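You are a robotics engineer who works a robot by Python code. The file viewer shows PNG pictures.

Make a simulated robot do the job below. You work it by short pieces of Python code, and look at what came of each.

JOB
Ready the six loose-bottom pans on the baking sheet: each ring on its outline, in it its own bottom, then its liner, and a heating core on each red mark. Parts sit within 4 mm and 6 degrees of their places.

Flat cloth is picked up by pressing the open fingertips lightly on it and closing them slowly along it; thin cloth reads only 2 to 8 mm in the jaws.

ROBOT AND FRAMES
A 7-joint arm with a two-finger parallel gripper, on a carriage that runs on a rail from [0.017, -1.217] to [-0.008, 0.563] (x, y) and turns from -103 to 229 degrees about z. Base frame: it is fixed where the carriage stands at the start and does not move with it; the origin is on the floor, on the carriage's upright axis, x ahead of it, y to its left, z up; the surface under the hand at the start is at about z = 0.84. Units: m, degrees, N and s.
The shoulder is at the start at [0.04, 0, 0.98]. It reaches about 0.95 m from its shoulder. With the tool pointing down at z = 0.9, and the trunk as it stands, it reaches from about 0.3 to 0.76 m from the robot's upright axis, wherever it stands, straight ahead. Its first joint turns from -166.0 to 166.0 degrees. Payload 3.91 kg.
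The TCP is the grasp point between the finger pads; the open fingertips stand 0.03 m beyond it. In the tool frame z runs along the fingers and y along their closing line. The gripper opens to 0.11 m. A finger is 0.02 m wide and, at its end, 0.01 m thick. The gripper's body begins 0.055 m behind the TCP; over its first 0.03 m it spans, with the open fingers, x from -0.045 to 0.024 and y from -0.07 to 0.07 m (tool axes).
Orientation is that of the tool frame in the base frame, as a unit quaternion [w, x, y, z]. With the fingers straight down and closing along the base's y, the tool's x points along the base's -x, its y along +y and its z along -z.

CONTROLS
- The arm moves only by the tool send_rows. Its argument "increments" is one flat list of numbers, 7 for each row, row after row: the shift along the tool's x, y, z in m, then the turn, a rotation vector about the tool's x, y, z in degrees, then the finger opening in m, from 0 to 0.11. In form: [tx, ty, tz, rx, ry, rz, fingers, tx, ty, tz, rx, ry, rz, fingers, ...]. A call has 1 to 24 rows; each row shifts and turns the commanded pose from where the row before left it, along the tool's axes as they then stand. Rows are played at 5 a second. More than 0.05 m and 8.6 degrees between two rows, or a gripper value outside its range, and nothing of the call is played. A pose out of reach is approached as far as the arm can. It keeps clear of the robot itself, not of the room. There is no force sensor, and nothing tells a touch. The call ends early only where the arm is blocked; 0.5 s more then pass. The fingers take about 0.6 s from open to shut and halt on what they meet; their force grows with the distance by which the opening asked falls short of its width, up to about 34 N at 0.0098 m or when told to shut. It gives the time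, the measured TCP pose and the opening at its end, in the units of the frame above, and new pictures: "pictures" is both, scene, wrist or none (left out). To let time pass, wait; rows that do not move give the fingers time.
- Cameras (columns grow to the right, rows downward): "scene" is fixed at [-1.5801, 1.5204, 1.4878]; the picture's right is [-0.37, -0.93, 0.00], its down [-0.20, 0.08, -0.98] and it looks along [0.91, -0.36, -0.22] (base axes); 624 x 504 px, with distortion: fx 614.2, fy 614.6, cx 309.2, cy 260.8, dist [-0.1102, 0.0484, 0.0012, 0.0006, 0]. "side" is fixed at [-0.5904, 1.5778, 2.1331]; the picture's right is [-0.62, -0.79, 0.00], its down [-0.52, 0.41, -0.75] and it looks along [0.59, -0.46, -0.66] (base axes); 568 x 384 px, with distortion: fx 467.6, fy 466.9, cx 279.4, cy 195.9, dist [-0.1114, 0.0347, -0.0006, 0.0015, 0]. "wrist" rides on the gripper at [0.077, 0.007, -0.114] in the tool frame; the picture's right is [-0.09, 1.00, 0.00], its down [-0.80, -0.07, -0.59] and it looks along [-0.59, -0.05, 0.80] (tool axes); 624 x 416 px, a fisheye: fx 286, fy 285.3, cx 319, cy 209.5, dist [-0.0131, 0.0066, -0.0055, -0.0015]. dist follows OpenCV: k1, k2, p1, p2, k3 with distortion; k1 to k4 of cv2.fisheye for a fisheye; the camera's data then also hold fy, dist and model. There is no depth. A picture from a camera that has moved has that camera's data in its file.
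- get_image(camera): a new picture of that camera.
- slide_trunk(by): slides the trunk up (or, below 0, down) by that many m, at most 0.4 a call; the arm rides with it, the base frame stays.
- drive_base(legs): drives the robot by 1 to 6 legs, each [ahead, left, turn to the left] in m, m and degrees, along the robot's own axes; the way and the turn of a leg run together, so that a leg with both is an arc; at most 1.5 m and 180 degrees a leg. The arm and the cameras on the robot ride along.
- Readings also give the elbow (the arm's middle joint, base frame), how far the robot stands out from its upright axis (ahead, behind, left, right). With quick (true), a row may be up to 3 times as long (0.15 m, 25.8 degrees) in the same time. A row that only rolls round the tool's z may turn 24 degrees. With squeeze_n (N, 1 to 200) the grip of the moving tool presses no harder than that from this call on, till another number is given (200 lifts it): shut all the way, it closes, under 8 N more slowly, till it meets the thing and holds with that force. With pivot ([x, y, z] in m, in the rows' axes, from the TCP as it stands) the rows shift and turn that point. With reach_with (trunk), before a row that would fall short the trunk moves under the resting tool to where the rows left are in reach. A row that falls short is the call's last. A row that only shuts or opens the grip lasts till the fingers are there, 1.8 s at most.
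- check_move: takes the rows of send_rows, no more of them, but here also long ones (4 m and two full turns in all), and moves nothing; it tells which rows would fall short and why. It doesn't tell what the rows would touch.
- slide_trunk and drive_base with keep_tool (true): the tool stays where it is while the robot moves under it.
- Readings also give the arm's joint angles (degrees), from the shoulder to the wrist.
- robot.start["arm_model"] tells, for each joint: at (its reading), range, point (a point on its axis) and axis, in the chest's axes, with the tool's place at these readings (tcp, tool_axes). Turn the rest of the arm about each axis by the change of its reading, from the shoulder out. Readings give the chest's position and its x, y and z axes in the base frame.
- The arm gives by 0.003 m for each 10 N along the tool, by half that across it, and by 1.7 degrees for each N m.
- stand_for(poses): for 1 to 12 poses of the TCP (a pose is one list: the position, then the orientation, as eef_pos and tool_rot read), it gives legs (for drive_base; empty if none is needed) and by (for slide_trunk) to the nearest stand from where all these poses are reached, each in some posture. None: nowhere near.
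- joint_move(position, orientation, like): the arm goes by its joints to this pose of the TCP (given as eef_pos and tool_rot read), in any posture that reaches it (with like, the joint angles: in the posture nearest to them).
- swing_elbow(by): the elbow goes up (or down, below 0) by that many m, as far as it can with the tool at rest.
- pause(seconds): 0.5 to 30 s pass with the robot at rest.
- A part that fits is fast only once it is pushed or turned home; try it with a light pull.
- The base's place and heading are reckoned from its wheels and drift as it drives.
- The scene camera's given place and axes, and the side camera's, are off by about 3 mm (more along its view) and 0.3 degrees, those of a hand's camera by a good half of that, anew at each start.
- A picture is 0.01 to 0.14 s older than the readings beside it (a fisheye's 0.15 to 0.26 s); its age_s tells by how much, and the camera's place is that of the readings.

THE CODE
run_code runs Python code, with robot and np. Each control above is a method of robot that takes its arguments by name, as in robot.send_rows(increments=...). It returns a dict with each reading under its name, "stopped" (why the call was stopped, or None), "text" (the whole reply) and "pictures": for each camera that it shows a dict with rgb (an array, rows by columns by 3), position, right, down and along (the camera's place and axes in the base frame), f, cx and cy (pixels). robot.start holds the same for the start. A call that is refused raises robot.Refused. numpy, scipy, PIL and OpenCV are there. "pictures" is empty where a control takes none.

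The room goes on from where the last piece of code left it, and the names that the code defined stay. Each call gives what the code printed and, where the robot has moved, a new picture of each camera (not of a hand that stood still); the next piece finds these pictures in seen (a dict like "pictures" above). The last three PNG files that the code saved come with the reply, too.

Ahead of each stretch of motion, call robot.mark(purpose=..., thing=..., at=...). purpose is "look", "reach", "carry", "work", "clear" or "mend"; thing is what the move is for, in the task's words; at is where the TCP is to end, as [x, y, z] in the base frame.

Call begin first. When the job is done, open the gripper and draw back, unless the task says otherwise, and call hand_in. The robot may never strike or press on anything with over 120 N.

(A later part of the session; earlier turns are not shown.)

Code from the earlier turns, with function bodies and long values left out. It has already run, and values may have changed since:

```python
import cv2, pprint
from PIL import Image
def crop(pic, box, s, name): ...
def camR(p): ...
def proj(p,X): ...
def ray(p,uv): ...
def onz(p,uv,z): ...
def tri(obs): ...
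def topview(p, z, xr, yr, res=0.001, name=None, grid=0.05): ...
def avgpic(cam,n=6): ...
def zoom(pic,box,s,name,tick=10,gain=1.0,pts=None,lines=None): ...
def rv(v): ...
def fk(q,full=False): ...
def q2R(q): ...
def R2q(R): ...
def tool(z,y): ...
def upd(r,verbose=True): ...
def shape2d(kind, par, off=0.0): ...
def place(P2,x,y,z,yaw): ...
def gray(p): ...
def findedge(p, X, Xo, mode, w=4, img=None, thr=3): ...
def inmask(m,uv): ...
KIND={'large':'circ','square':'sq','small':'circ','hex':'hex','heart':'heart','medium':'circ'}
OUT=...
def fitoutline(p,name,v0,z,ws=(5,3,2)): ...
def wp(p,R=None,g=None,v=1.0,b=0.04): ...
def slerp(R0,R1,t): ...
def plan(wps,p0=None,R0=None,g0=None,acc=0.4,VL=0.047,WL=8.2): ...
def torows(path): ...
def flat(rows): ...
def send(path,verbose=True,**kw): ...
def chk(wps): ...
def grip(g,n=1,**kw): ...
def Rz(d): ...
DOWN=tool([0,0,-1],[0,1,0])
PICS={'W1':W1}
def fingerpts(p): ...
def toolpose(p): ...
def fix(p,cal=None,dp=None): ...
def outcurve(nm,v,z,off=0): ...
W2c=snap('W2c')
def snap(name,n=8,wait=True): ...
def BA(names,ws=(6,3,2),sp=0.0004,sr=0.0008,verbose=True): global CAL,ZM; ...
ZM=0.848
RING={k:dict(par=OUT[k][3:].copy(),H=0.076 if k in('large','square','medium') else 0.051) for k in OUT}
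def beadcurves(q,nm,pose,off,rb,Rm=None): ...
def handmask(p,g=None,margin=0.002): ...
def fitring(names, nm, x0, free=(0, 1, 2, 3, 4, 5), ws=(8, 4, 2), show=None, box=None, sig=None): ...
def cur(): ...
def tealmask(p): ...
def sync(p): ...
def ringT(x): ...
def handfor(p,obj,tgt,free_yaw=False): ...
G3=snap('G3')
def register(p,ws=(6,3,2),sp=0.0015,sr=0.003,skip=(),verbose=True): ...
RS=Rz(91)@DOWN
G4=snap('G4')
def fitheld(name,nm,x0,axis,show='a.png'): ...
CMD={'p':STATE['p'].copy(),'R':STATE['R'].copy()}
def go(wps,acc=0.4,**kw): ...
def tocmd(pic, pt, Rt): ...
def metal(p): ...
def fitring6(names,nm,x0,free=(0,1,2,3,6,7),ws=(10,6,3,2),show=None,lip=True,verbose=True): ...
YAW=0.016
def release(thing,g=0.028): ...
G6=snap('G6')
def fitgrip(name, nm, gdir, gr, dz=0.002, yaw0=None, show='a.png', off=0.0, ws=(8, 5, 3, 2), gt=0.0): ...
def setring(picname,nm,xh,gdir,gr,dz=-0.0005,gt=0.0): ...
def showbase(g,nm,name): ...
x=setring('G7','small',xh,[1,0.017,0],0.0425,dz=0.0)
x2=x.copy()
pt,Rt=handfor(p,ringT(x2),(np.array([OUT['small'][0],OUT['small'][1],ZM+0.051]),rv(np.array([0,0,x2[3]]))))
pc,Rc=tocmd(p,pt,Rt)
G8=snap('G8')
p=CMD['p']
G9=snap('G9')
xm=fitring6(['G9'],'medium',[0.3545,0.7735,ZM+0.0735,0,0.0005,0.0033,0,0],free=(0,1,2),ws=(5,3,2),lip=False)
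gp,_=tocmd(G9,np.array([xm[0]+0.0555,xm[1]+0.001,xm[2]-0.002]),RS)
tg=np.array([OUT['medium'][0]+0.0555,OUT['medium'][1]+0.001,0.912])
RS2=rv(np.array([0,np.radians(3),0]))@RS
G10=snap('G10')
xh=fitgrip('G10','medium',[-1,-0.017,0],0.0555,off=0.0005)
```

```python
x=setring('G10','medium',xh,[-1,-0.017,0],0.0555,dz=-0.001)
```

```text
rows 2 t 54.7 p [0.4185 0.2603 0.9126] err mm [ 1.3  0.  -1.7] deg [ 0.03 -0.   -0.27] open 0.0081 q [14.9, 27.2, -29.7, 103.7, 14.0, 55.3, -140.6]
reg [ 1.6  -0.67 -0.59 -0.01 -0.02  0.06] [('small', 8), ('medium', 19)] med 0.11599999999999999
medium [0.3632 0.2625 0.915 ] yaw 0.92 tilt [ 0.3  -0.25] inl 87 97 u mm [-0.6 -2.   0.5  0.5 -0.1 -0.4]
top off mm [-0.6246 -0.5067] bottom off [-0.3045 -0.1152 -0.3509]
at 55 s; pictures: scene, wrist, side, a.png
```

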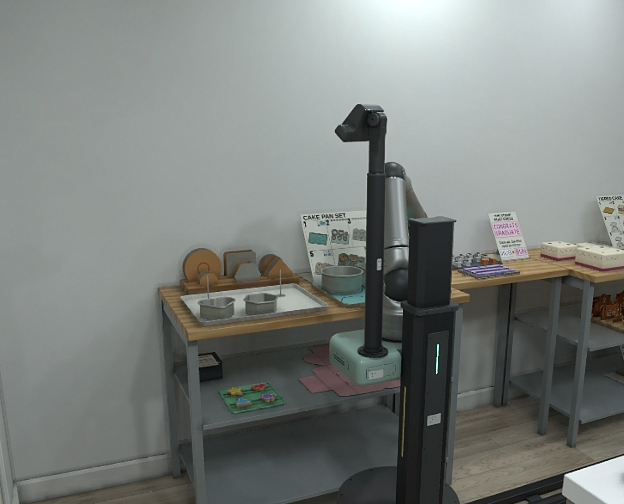

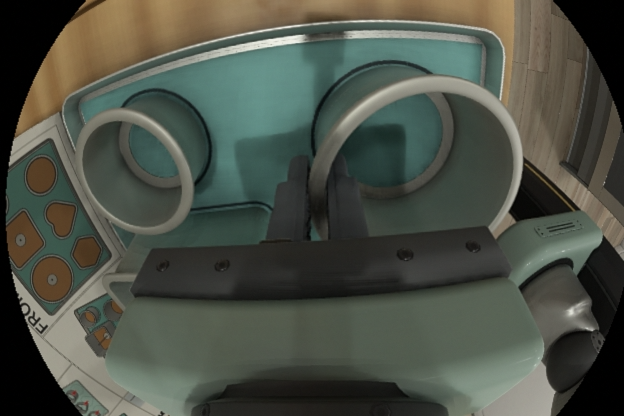

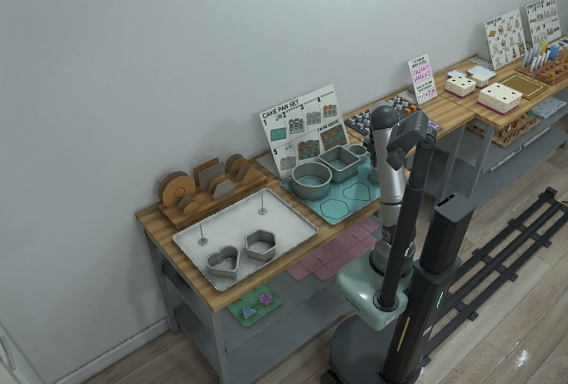

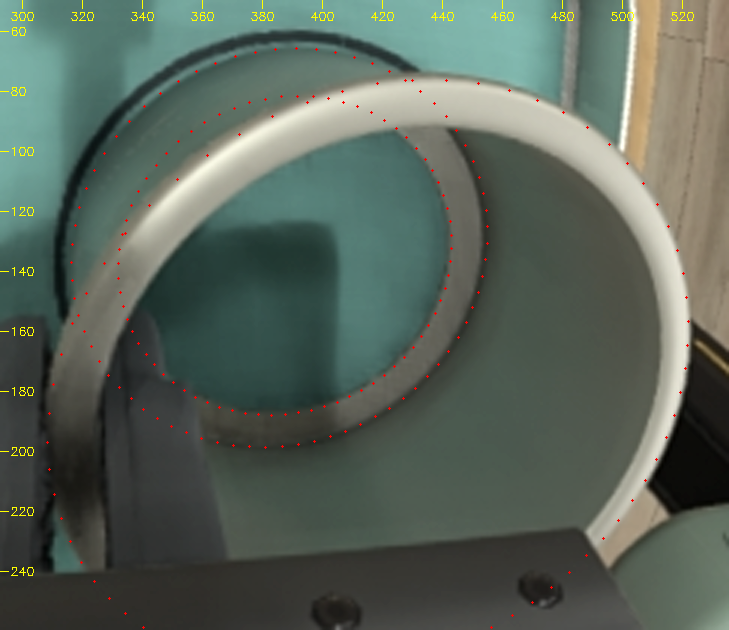

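```python
release('medium round ring',0.026)
RH=Rz(31)@DOWN; nh=np.array([np.cos(np.radians(-59)),np.sin(np.radians(-59)),0])
gp=np.array([0.3535,0.9195,0.886])+0.0545*nh
robot.mark(purpose='reach',thing='hexagon ring',at=list(gp))
p=CMD['p']
go([wp(p+[0,0,0.085],RS,0.028,b=0.035),wp(gp+[0,-0.02,0.10],RH,0.028,b=0.04),wp(gp+[0,0,0.07],RH,0.028)])
G11=snap('G11')
xhex=fitring6(['G11'],'hex',[0.3535,0.9195,0.888,0.015,0.0005,0.0033,0,0],free=(0,1,2,3),ws=(10,6,3,2),show='b.png',lip=False)
zoom(G11,(0,0,624,300),2,'a.png',tick=50,gain=1.2)
```

```text
grip 0.026 -> 0.0263 t 55.7 p [0.4185 0.2603 0.913 ] None
rows 17 t 59.7 p [0.3831 0.874  0.9563] err mm [1.5 1.2 0.3] deg [-0.33 -0.09 -0.04] open 0.0276 q [-43.7, 17.2, -3.2, 106.9, 0.9, 56.1, 9.7]
hex [0.3545 0.9215 0.8875] yaw 0.81 tilt [0. 0.] n 106 inl 105 med 0.41
at 60 s; pictures: scene, wrist, side, b.png, a.png
```

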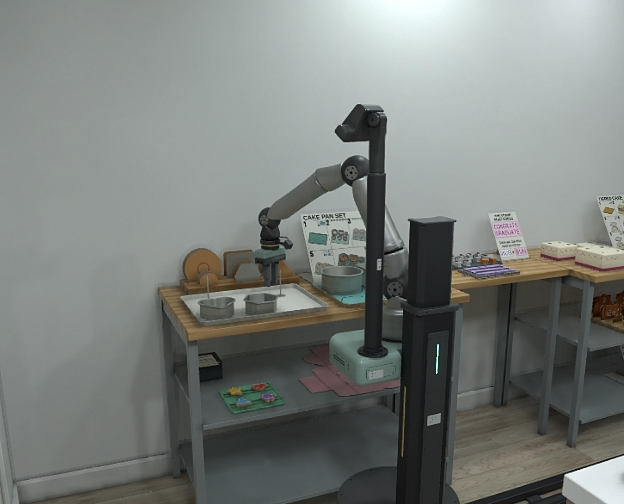

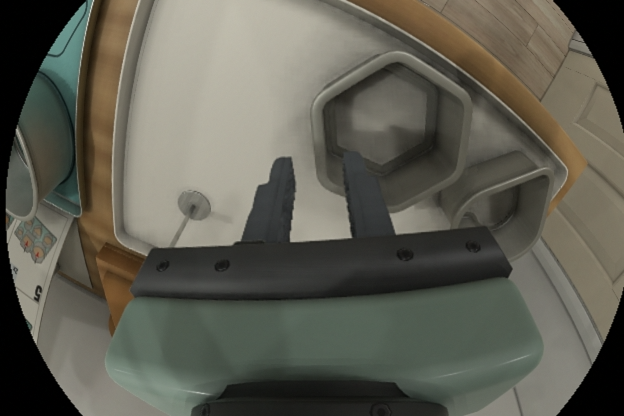

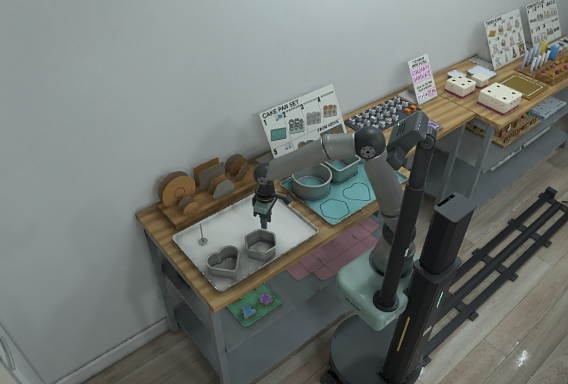

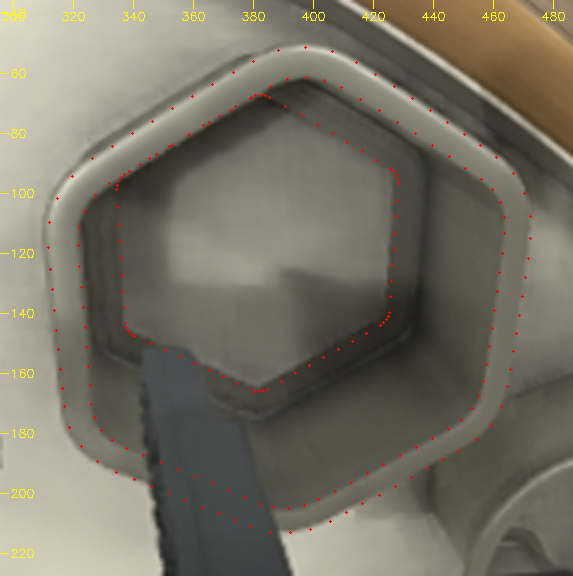

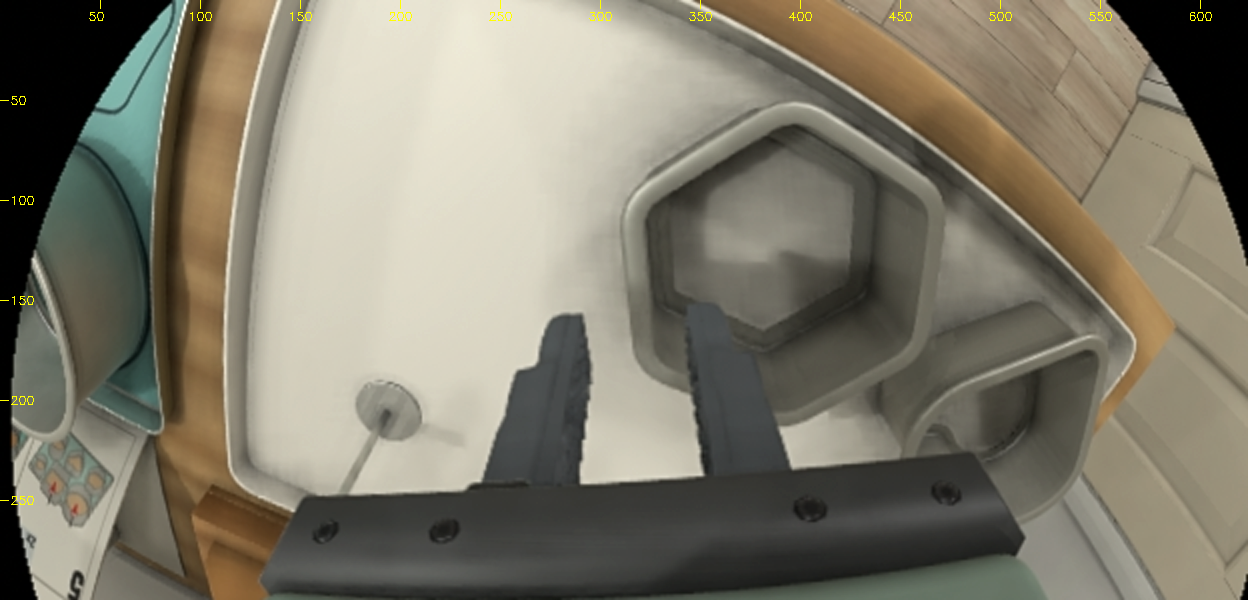

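```python
gp,_=tocmd(G11,np.array([xhex[0],xhex[1],xhex[2]-0.002])+0.0545*nh,RH)
go([wp(gp+[0,0,0.04],RH,0.026,b=0.02),wp(gp,RH,0.026,v=0.6)])
grip(0.0)
tg=np.array([OUT['hex'][0],OUT['hex'][1],0.888])+0.0545*nh
robot.mark(purpose='carry',thing='hexagon ring',at=list(tg))
R2=rv(np.cross(-nh,[0,0,1])*np.radians(2.5))@RH
go([wp(gp+[0,0,0.10],RH,b=0.04),wp(tg+[-0.002,0,0.10],R2,b=0.03),wp(tg+[0,0,0.03],R2,v=0.7)])
G12=snap('G12');register(G12)
xh=fitgrip('G12','hex',-nh,0.0545,off=0.0005)
```

```text
rows 4 t 61.5 p [0.3858 0.8731 0.8839] err mm [ 1.8 -1.2 -0.2] deg [ 0.14 -0.08 -0.04] open 0.0266 q [-42.9, 23.3, -2.6, 111.1, 1.4, 45.5, 9.0]
grip 0.0 -> 0.0074 t 62.1 p [0.3858 0.8732 0.8844] None
rows 14 t 65.5 p [0.3801 0.509  0.9195] err mm [0.3 1.9 1.5] deg [-0.01  0.02 -0.01] open 0.0071 q [-11.4, 6.7, -23.4, 129.1, 6.3, 46.7, -46.8]
reg [ 1.37 -1.4  -1.1  -0.23 -0.08 -0.09] [('large', 7), ('small', 20), ('hex', 36), ('heart', 60), ('medium', 8)] med 0.09200000000000001
hex [0.3526 0.554  0.9232] yaw 1.34 tilt [-0.3   0.97] inl 82 98 u mm [-0.6 -0.6  1.1  0.4  0.1 -0.4]
at 66 s; pictures: scene, wrist, side, a.png
```

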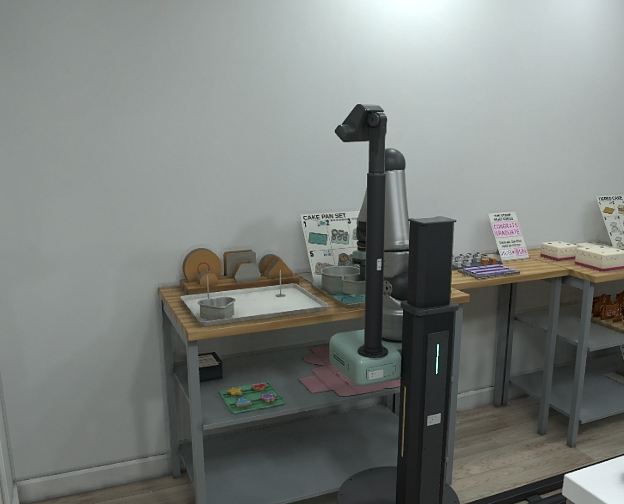

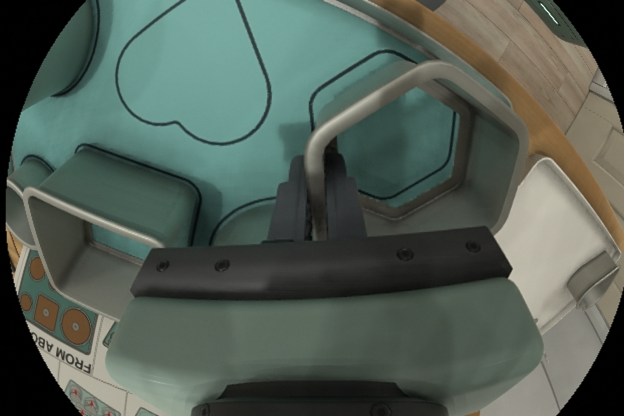

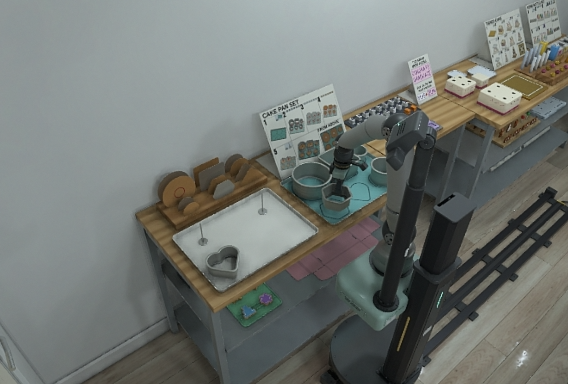

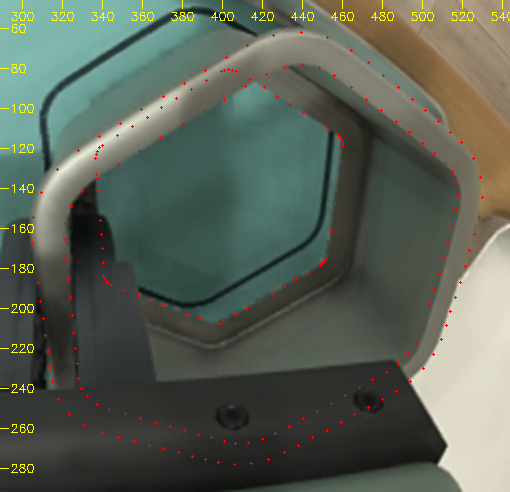

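```python
x=setring('G12','hex',xh,-nh,0.0545,dz=-0.0005)
```

```text
rows 3 t 66.9 p [0.3791 0.5069 0.8838] err mm [ 0.3 -0.3 -0.9] deg [ 0.05  0.14 -0.1 ] open 0.0071 q [-13.5, 10.8, -26.6, 131.8, 11.1, 40.1, -51.5]
reg [ 0.98 -0.13  0.59 -0.16  0.02 -0.13] [('large', 7), ('small', 14), ('hex', 11), ('heart', 60), ('medium', 6)] med 0.132
hex [0.3517 0.5533 0.889 ] yaw 0.76 tilt [-0.3  -0.06] inl 92 105 u mm [-0.5 -0.2  1.3  0.7  0.2 -0.7]
top off mm [-0.0621 -0.4746] bottom off [-0.0112 -0.7343 -0.8714]
at 67 s; pictures: scene, wrist, side, a.png
```

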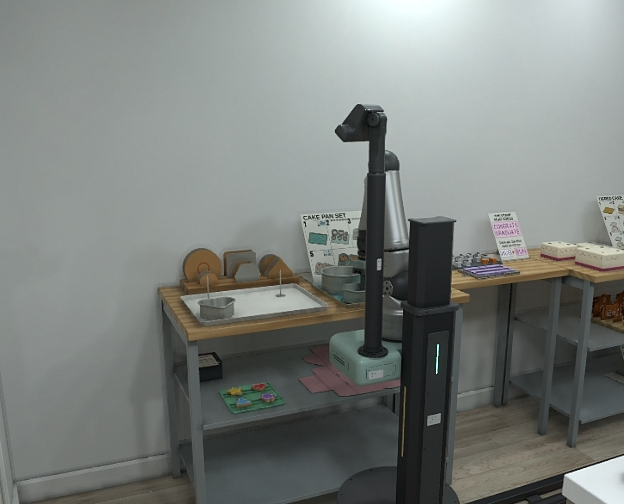

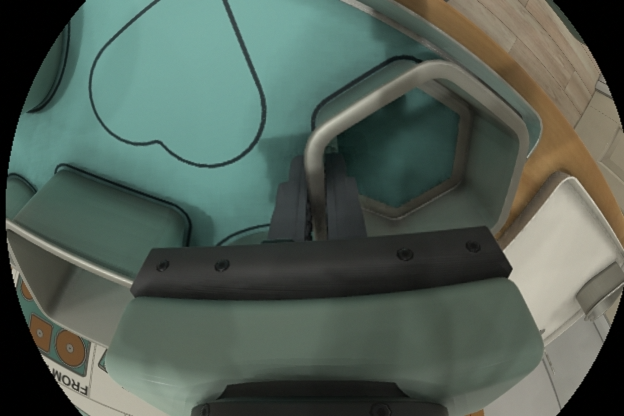

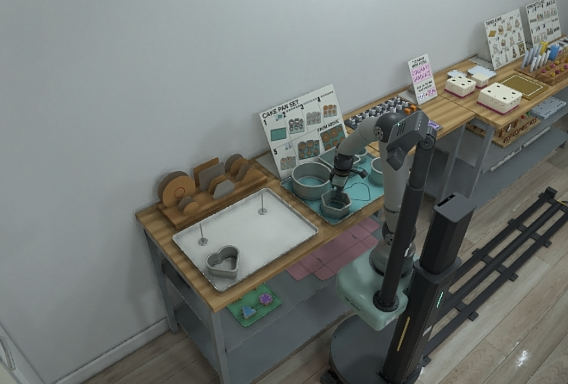

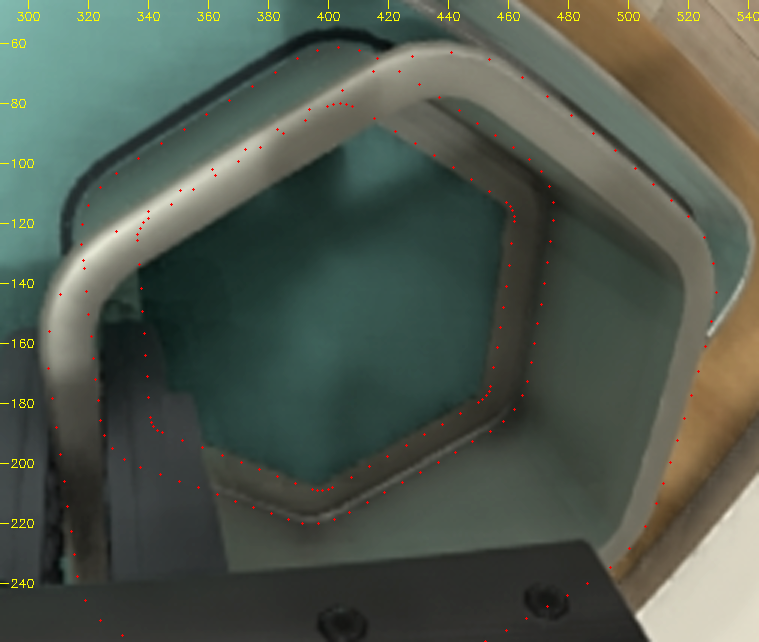

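```python
RING['heart']['par']=OUT['heart'][3:].copy()
rl,yl,xt,rt=OUT['heart'][3:];d=np.hypot(xt,yl);an=np.arctan2(yl,xt)+np.pi/2+np.arcsin((rl-rt)/d)
m=np.array([np.cos(an),np.sin(an)]);A=np.array([0,yl])+m*rl;B=np.array([-xt,0])+m*rt;print(np.degrees(an),A,B)
gl=A+(B-A)*0.33;print(gl)
nH=np.array([np.cos(an+YAW),np.sin(an+YAW),0]);RHt=Rz(np.degrees(an+YAW)-90)@DOWN
gr=gl@m; side=np.cross([0,0,1],[-m[0],-m[1],0]);gt=-(gl@side[:2]);print(gr,gt)
glw=rv(np.array([0,0,YAW]))@np.r_[gl,0]
release('hexagon ring',0.026)
gp=np.array([0.3726,1.0725,0.886])+glw
robot.mark(purpose='reach',thing='heart ring',at=list(gp))
p=CMD['p']
go([wp(p+[0,0,0.1],RH,0.028,b=0.04),wp(gp+[0,-0.02,0.10],RHt,0.028,b=0.04),wp(gp+[0,0,0.07],RHt,0.028)])
G13=snap('G13')
xht=fitring6(['G13'],'heart',[0.3726,1.0725,0.888,0.015,0.0005,0.0033,0,0],free=(0,1,2,3),ws=(10,6,3,2),show='b.png',lip=False)
```

```text
131.6314183319908 [-0.0246  0.0521] [-0.0687  0.0129]
[-0.0391  0.0392]
0.05527829336185959 0.00322341870015814
grip 0.026 -> 0.0259 t 68.0 p [0.3791 0.507  0.8839] None
rows 17 t 71.9 p [0.3316 1.1105 0.9573] err mm [-1.2 -0.5  1.3] deg [-0.11 -0.04  0.16] open 0.0283 q [-58.6, 39.7, 3.7, 70.2, -2.5, 70.2, 20.1]
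heart [0.3775 1.0709 0.8851] yaw 1.1 tilt [0. 0.] n 104 inl 90 med 0.52
at 72 s; pictures: scene, wrist, side, b.png
```

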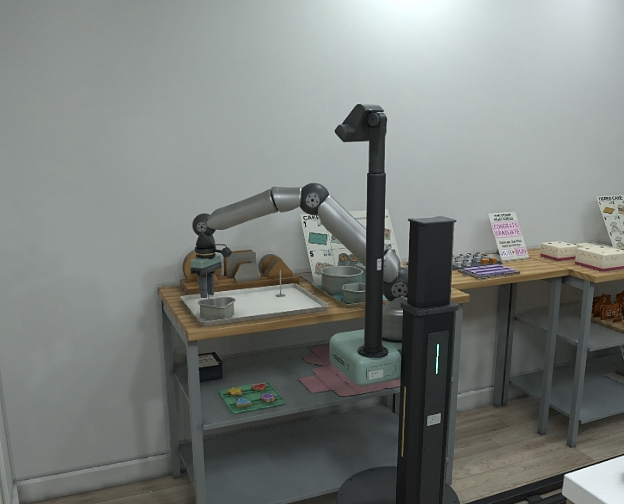

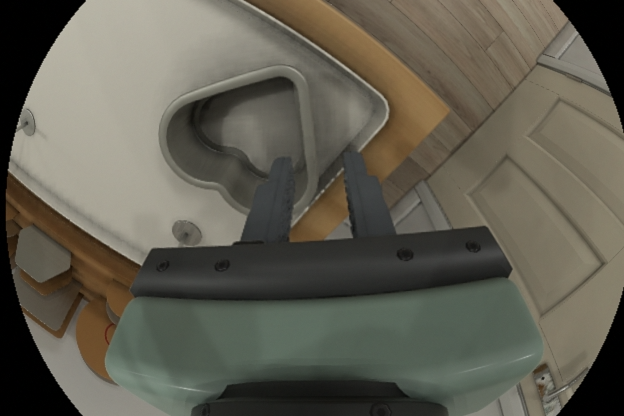

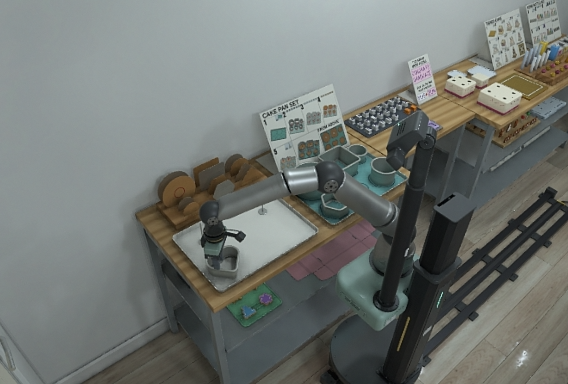

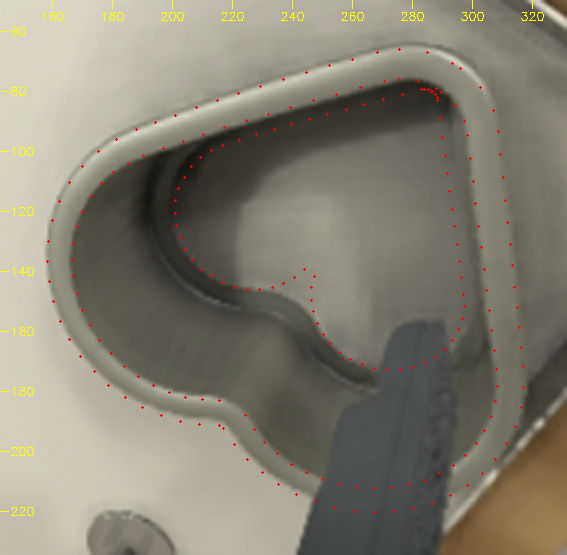

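```python
xht=fitring6(['G13'],'heart',[0.376,1.0705,0.887,0.017,0.0,0.0033,0,0],free=(0,1,3,4),ws=(4,3,2),lip=False)
gp,_=tocmd(G13,np.array([xht[0],xht[1],0.885])+glw,RHt)
go([wp(gp+[0,0,0.04],RHt,0.026,b=0.02),wp(gp,RHt,0.026,v=0.6)])
grip(0.0)
tg=np.array([OUT['heart'][0],OUT['heart'][1],0.888])+glw
robot.mark(purpose='carry',thing='heart ring',at=list(tg))
R2=rv(np.cross(-nH,[0,0,1])*np.radians(2.5))@RHt
go([wp(gp+[0,0,0.105],RHt,b=0.04),wp(tg+[0,0,0.105],R2,b=0.03),wp(tg+[0,0,0.03],R2,v=0.7)])
G14=snap('G14');register(G14)
LIPOFF=-0.0105
xh=fitgrip('G14','heart',-nH,gr,off=0.0005,gt=gt)
```

```text
heart [0.3764 1.0708 0.887 ] yaw 1.05 tilt [0. 0.] n 104 inl 94 med 0.38
rows 4 t 73.6 p [0.3391 1.1073 0.8862] err mm [-0.5 -1.4  1. ] deg [0.   0.   0.12] open 0.0259 q [-57.8, 43.8, 3.7, 74.6, -2.8, 61.6, 19.7]
grip 0.0 -> 0.007 t 74.1 p [0.339  1.1071 0.8867] None
rows 20 t 78.7 p [0.3386 0.4474 0.9167] err mm [ 1.2  1.3 -1.3] deg [ 0.29 -0.02  0.02] open 0.0069 q [-15.4, 1.7, -36.8, 135.6, 0.2, 40.9, -63.6]
reg [-0.24 -1.21 -0.13 -0.02 -0.13  0.09] [('small', 8), ('heart', 43), ('medium', 10)] med 0.064
heart [0.3778 0.408  0.9202] yaw 1.64 tilt [-1.01  0.41] inl 70 104 u mm [-0.5 -0.6  0.2  0.2 -0.  -0.7]
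at 79 s; pictures: scene, wrist, side, a.png
```

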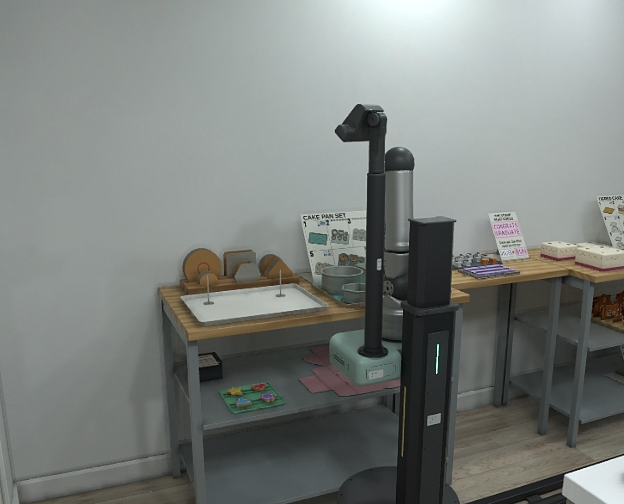

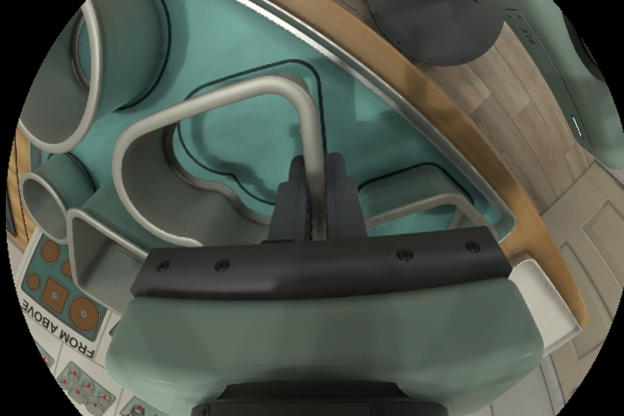

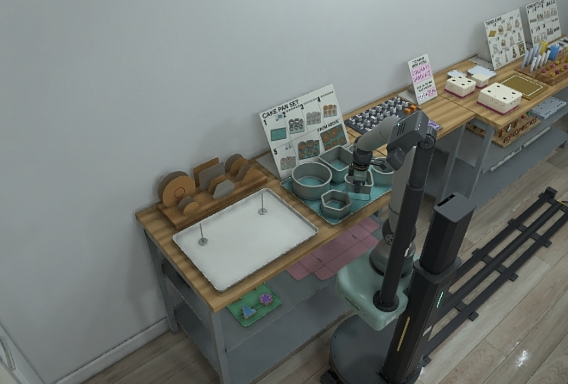

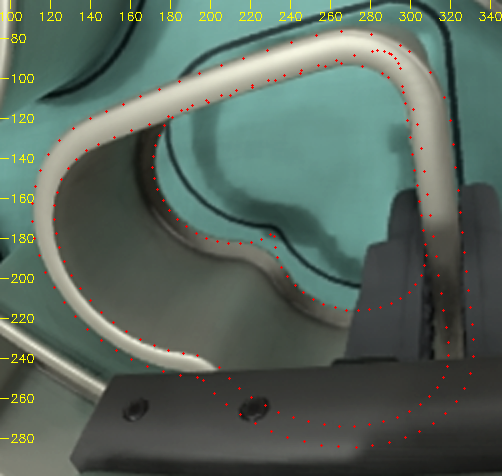

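```python
xh[3]=np.radians(1.3)
x=setring('G14','heart',xh,-nH,gr,dz=-0.001,gt=gt)
```

```text
rows 3 t 80.2 p [0.336  0.4458 0.8864] err mm [-1.4 -0.5 -0.3] deg [-0.08  0.17 -0.06] open 0.0069 q [-13.3, 6.3, -36.5, 137.7, 6.6, 35.3, -69.8]
reg [ 0.16 -0.82  0.46 -0.02 -0.01 -0.01] [('small', 8), ('medium', 10)] med 0.048
heart [0.3762 0.4064 0.8887] yaw 1.05 tilt [0.2  0.04] inl 75 83 u mm [-0.3 -1.3 -0.3 -0.1  0.4 -0.7]
top off mm [-0.9492 -1.1721] bottom off [-0.9833 -1.001  -1.1475]
at 81 s; pictures: scene, wrist, side, a.png
```

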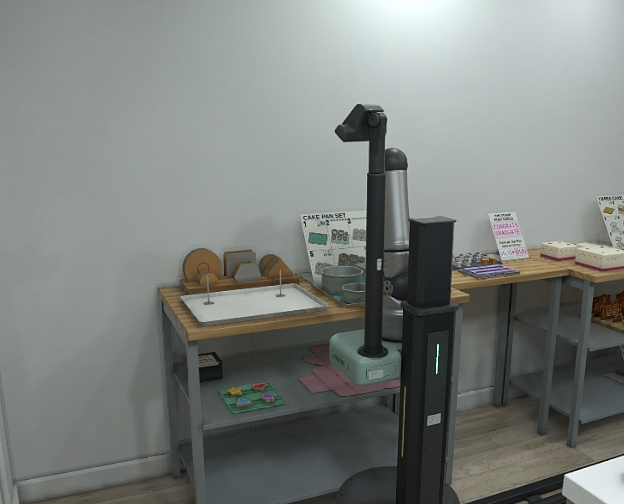

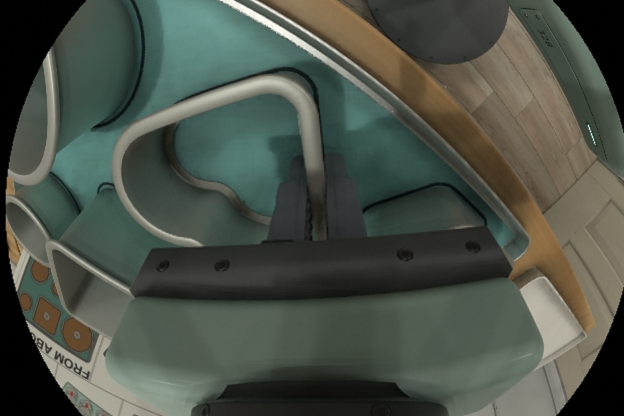

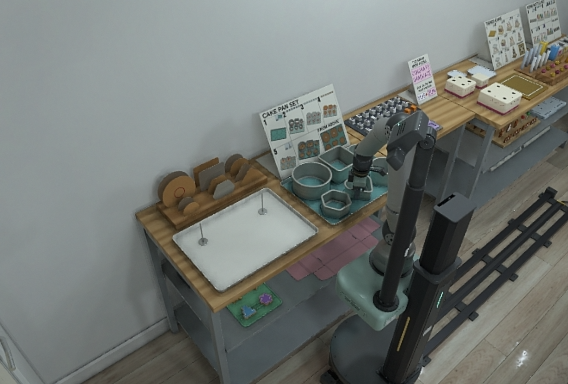

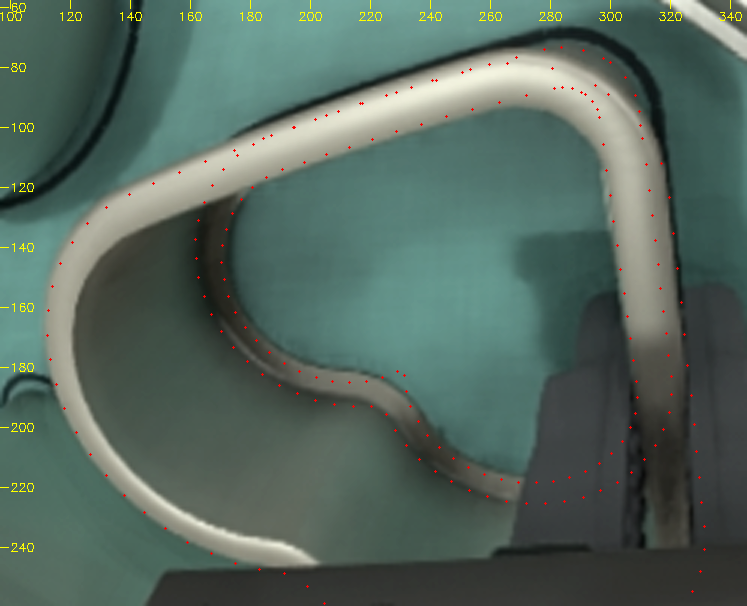

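```python
zoom(G6,(0,20,190,345),3,None);
a=zoom(G6,(10,25,160,200),5,None,gain=1.4);b=zoom(G6,(25,180,190,345),5,None,gain=1.4)
c=zoom(G4,(5,70,135,240),5,None,gain=1.4);d=zoom(G9,(0,55,150,230),5,None,gain=1.4)
def hcat(*ims):
    h=max(i.shape[0] for i in ims);return np.hstack([np.pad(i,((0,h-i.shape[0]),(0,4),(0,0))) for i in ims])
Image.fromarray(hcat(a,b)).save('a.png');Image.fromarray(hcat(c,d)).save('b.png')
Image.fromarray(hcat(zoom(G3,(500,190,624,360),5,None,gain=1.5),zoom(G9,(10,180,150,360),5,None,gain=1.4))).save('c.png')
```

```text
at 81 s; pictures: a.png, b.png, c.png
```

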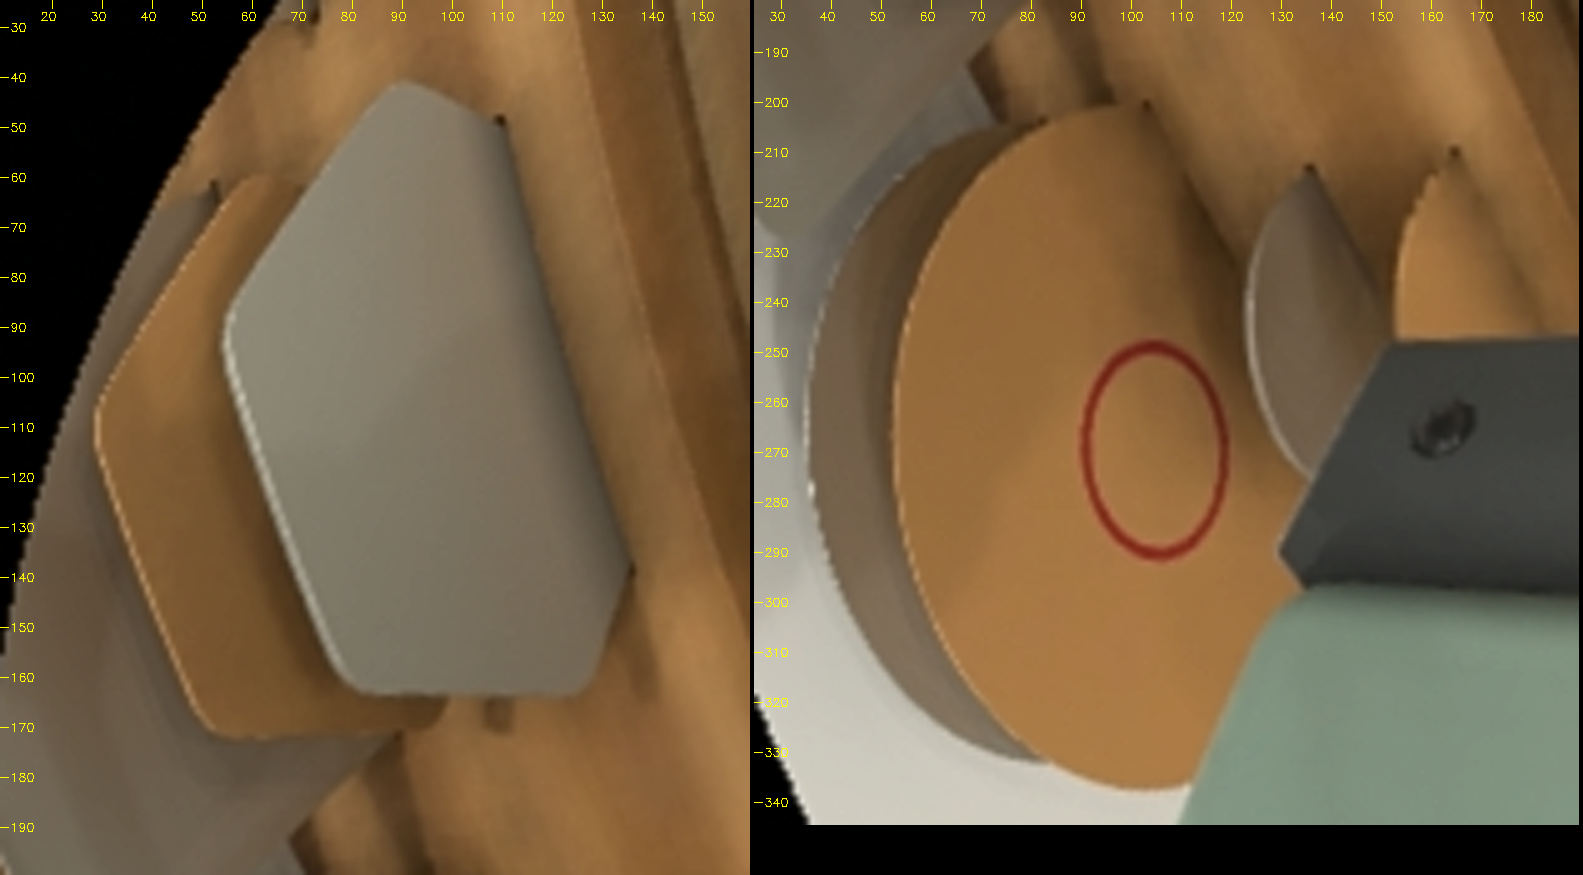

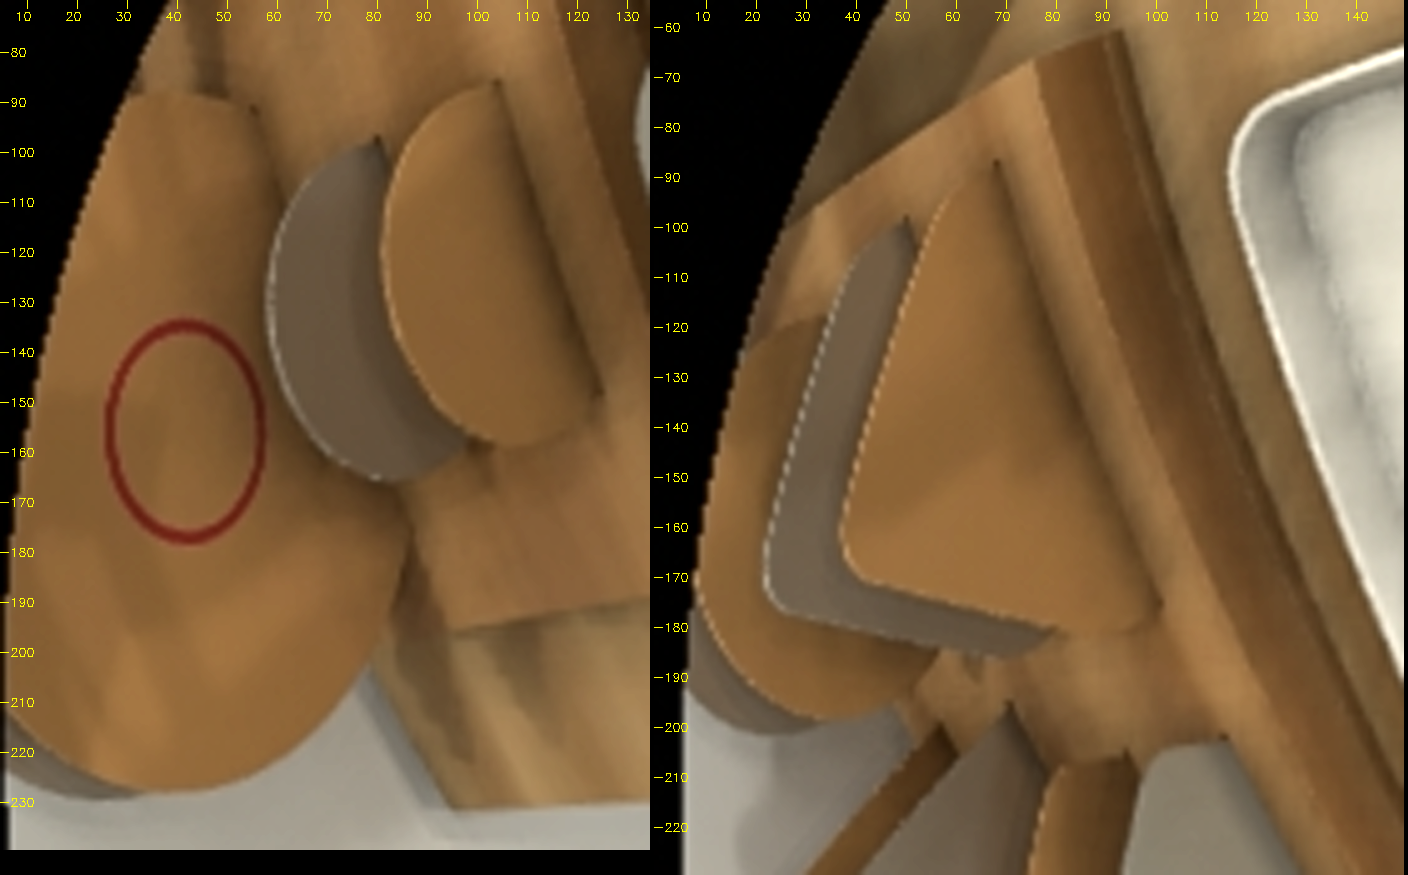

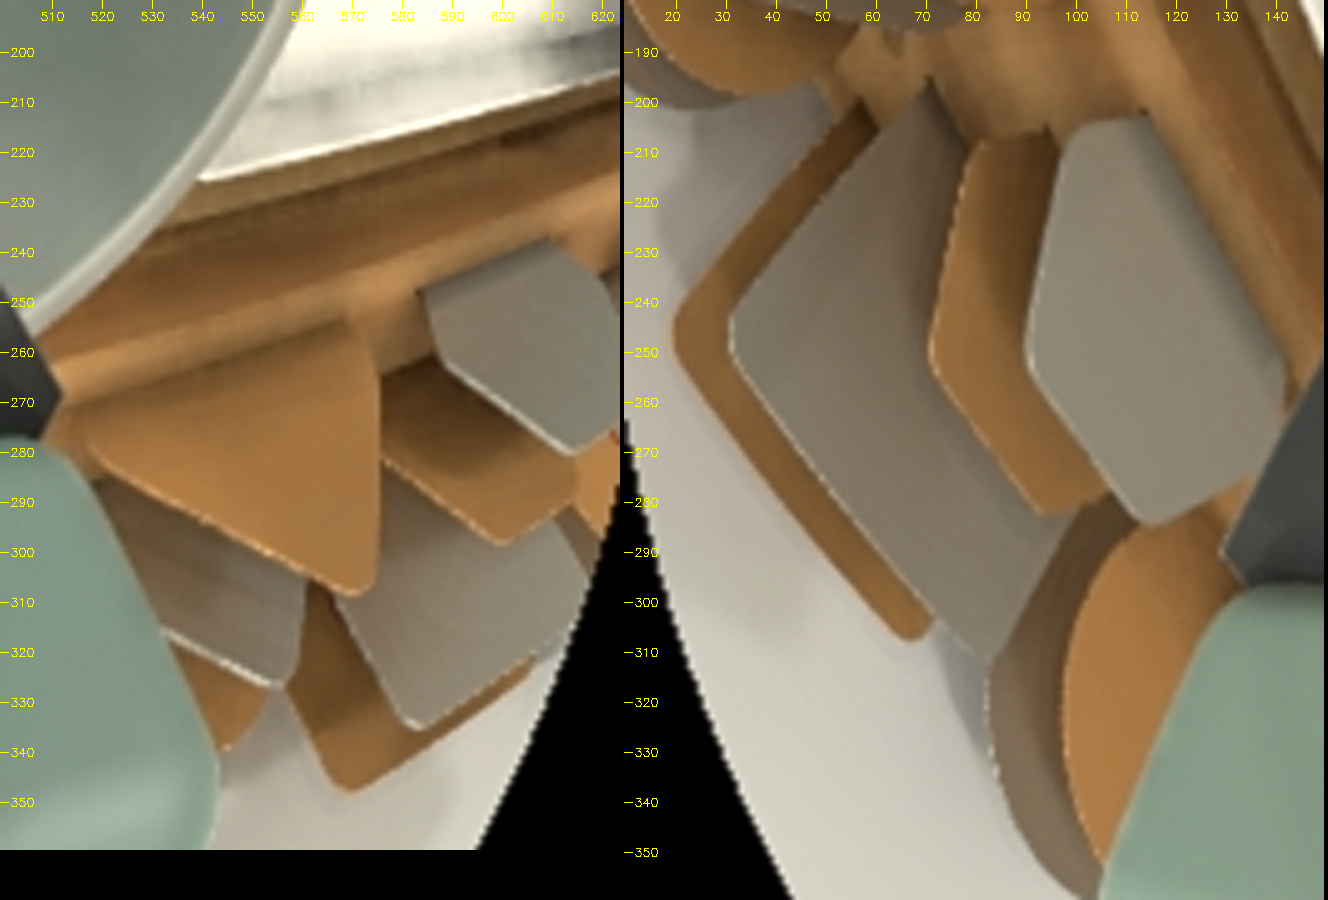

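```python
print(tri([(fix(G4),(42,156)),(fix(G6),(104.7,269.8)),(fix(W2c),(542,286.3))]))
print('rack corner',tri([(fix(G9),(76,67)),(fix(W2c),(281.5,238))]))
print('slot end hex',tri([(fix(G6),(110,49)),(fix(G9),(114,202.5)),(fix(G3),(584,248))]))
# plate frame: u up (part's -x for heart), columns y,z
def platecurve(nm,v,off=0.0):
    # v: x,y,z,off,lean(rad, top toward +x),spin
    P2,N2=shape2d(KIND[nm],RING[nm]['par'],v[3]+off)
    R0=np.array([[0,0,-1],[0,1,0],[-1,0,0]],float).T  # part x -> down, part y -> +y
    R0=np.array([[0,0,-1],[0,1,0],[1,0,0]],float).T
    Rm=rv(np.array([0,0,YAW]))@rv(np.array([0,v[4],0]))@R0@rv(np.array([0,0,v[5]]))
    return np.c_[P2,np.zeros(len(P2))]@Rm.T+v[:3],Rm
PL={('small','L'):[0.652,1.035,0.885],('small','B'):[0.692,1.036,0.885],('large','L'):[0.733,1.036,0.922],('large','B'):[0.773,1.037,0.922],
('hex','B'):[0.655,0.882,0.900],('hex','L'):[0.695,0.883,0.900],('square','B'):[0.735,0.884,0.912],('square','L'):[0.775,0.885,0.912],
('heart','L'):[0.657,0.745,0.888],('heart','B'):[0.697,0.746,0.888],('medium','L'):[0.737,0.747,0.900],('medium','B'):[0.777,0.748,0.900]}
PL={k:np.array(v+[-0.006,0,0]) for k,v in PL.items()}
def rackview(p,x,name=None,res=0.0005,yr=(1.14,0.66),zr=(1.02,0.84)):
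    q=fix(p) if p['model']=='fisheye' else p
    ys=np.arange(yr[0],yr[1],-res);zs=np.arange(zr[0],zr[1],-res);Z,Y=np.meshgrid(zs,ys,indexing='ij')
    X=x-(Y-0.88)*YAW
    uv=proj(q,np.stack([X,Y,Z],-1)).astype(np.float32);im=cv2.remap(np.ascontiguousarray(p['rgb']),uv[...,0],uv[...,1],cv2.INTER_CUBIC)
    im=np.clip(im*1.4,0,255).astype(np.uint8)
    for y in np.arange(0.7,1.13,0.05):
        c=int(round((yr[0]-y)/res));cv2.putText(im,'%.2f'%y,(c-15,12),0,0.4,(255,255,0),1)
        for z in np.arange(0.86,1.02,0.02):
            r=int(round((zr[0]-z)/res));cv2.circle(im,(c,r),1,(0,0,255),-1);cv2.putText(im,'%.2f'%z,(2,r+4),0,0.4,(255,255,0),1)
    return im
Image.fromarray(np.vstack([rackview(p,0.655) for p in (G6,G9,G3)])).save('a.png')
Image.fromarray(np.vstack([rackview(p,0.735) for p in (G6,G9,G4)])).save('b.png')
```

```text
(array([0.7423, 1.0357, 0.9187]), [array([-1.8,  1.3]), array([ 0. , -0.6]), array([ 0. , -1.4])])
rack corner (array([0.6455, 0.6688, 0.8707]), [array([-1.3, -0.4]), array([ 0.9, -1.2])])
slot end hex (array([0.6643, 0.8356, 0.87  ]), [array([ 0.4, -0.3]), array([-1.9,  1. ]), array([-0.1, -1.6])])
at 81 s; pictures: a.png, b.png
```

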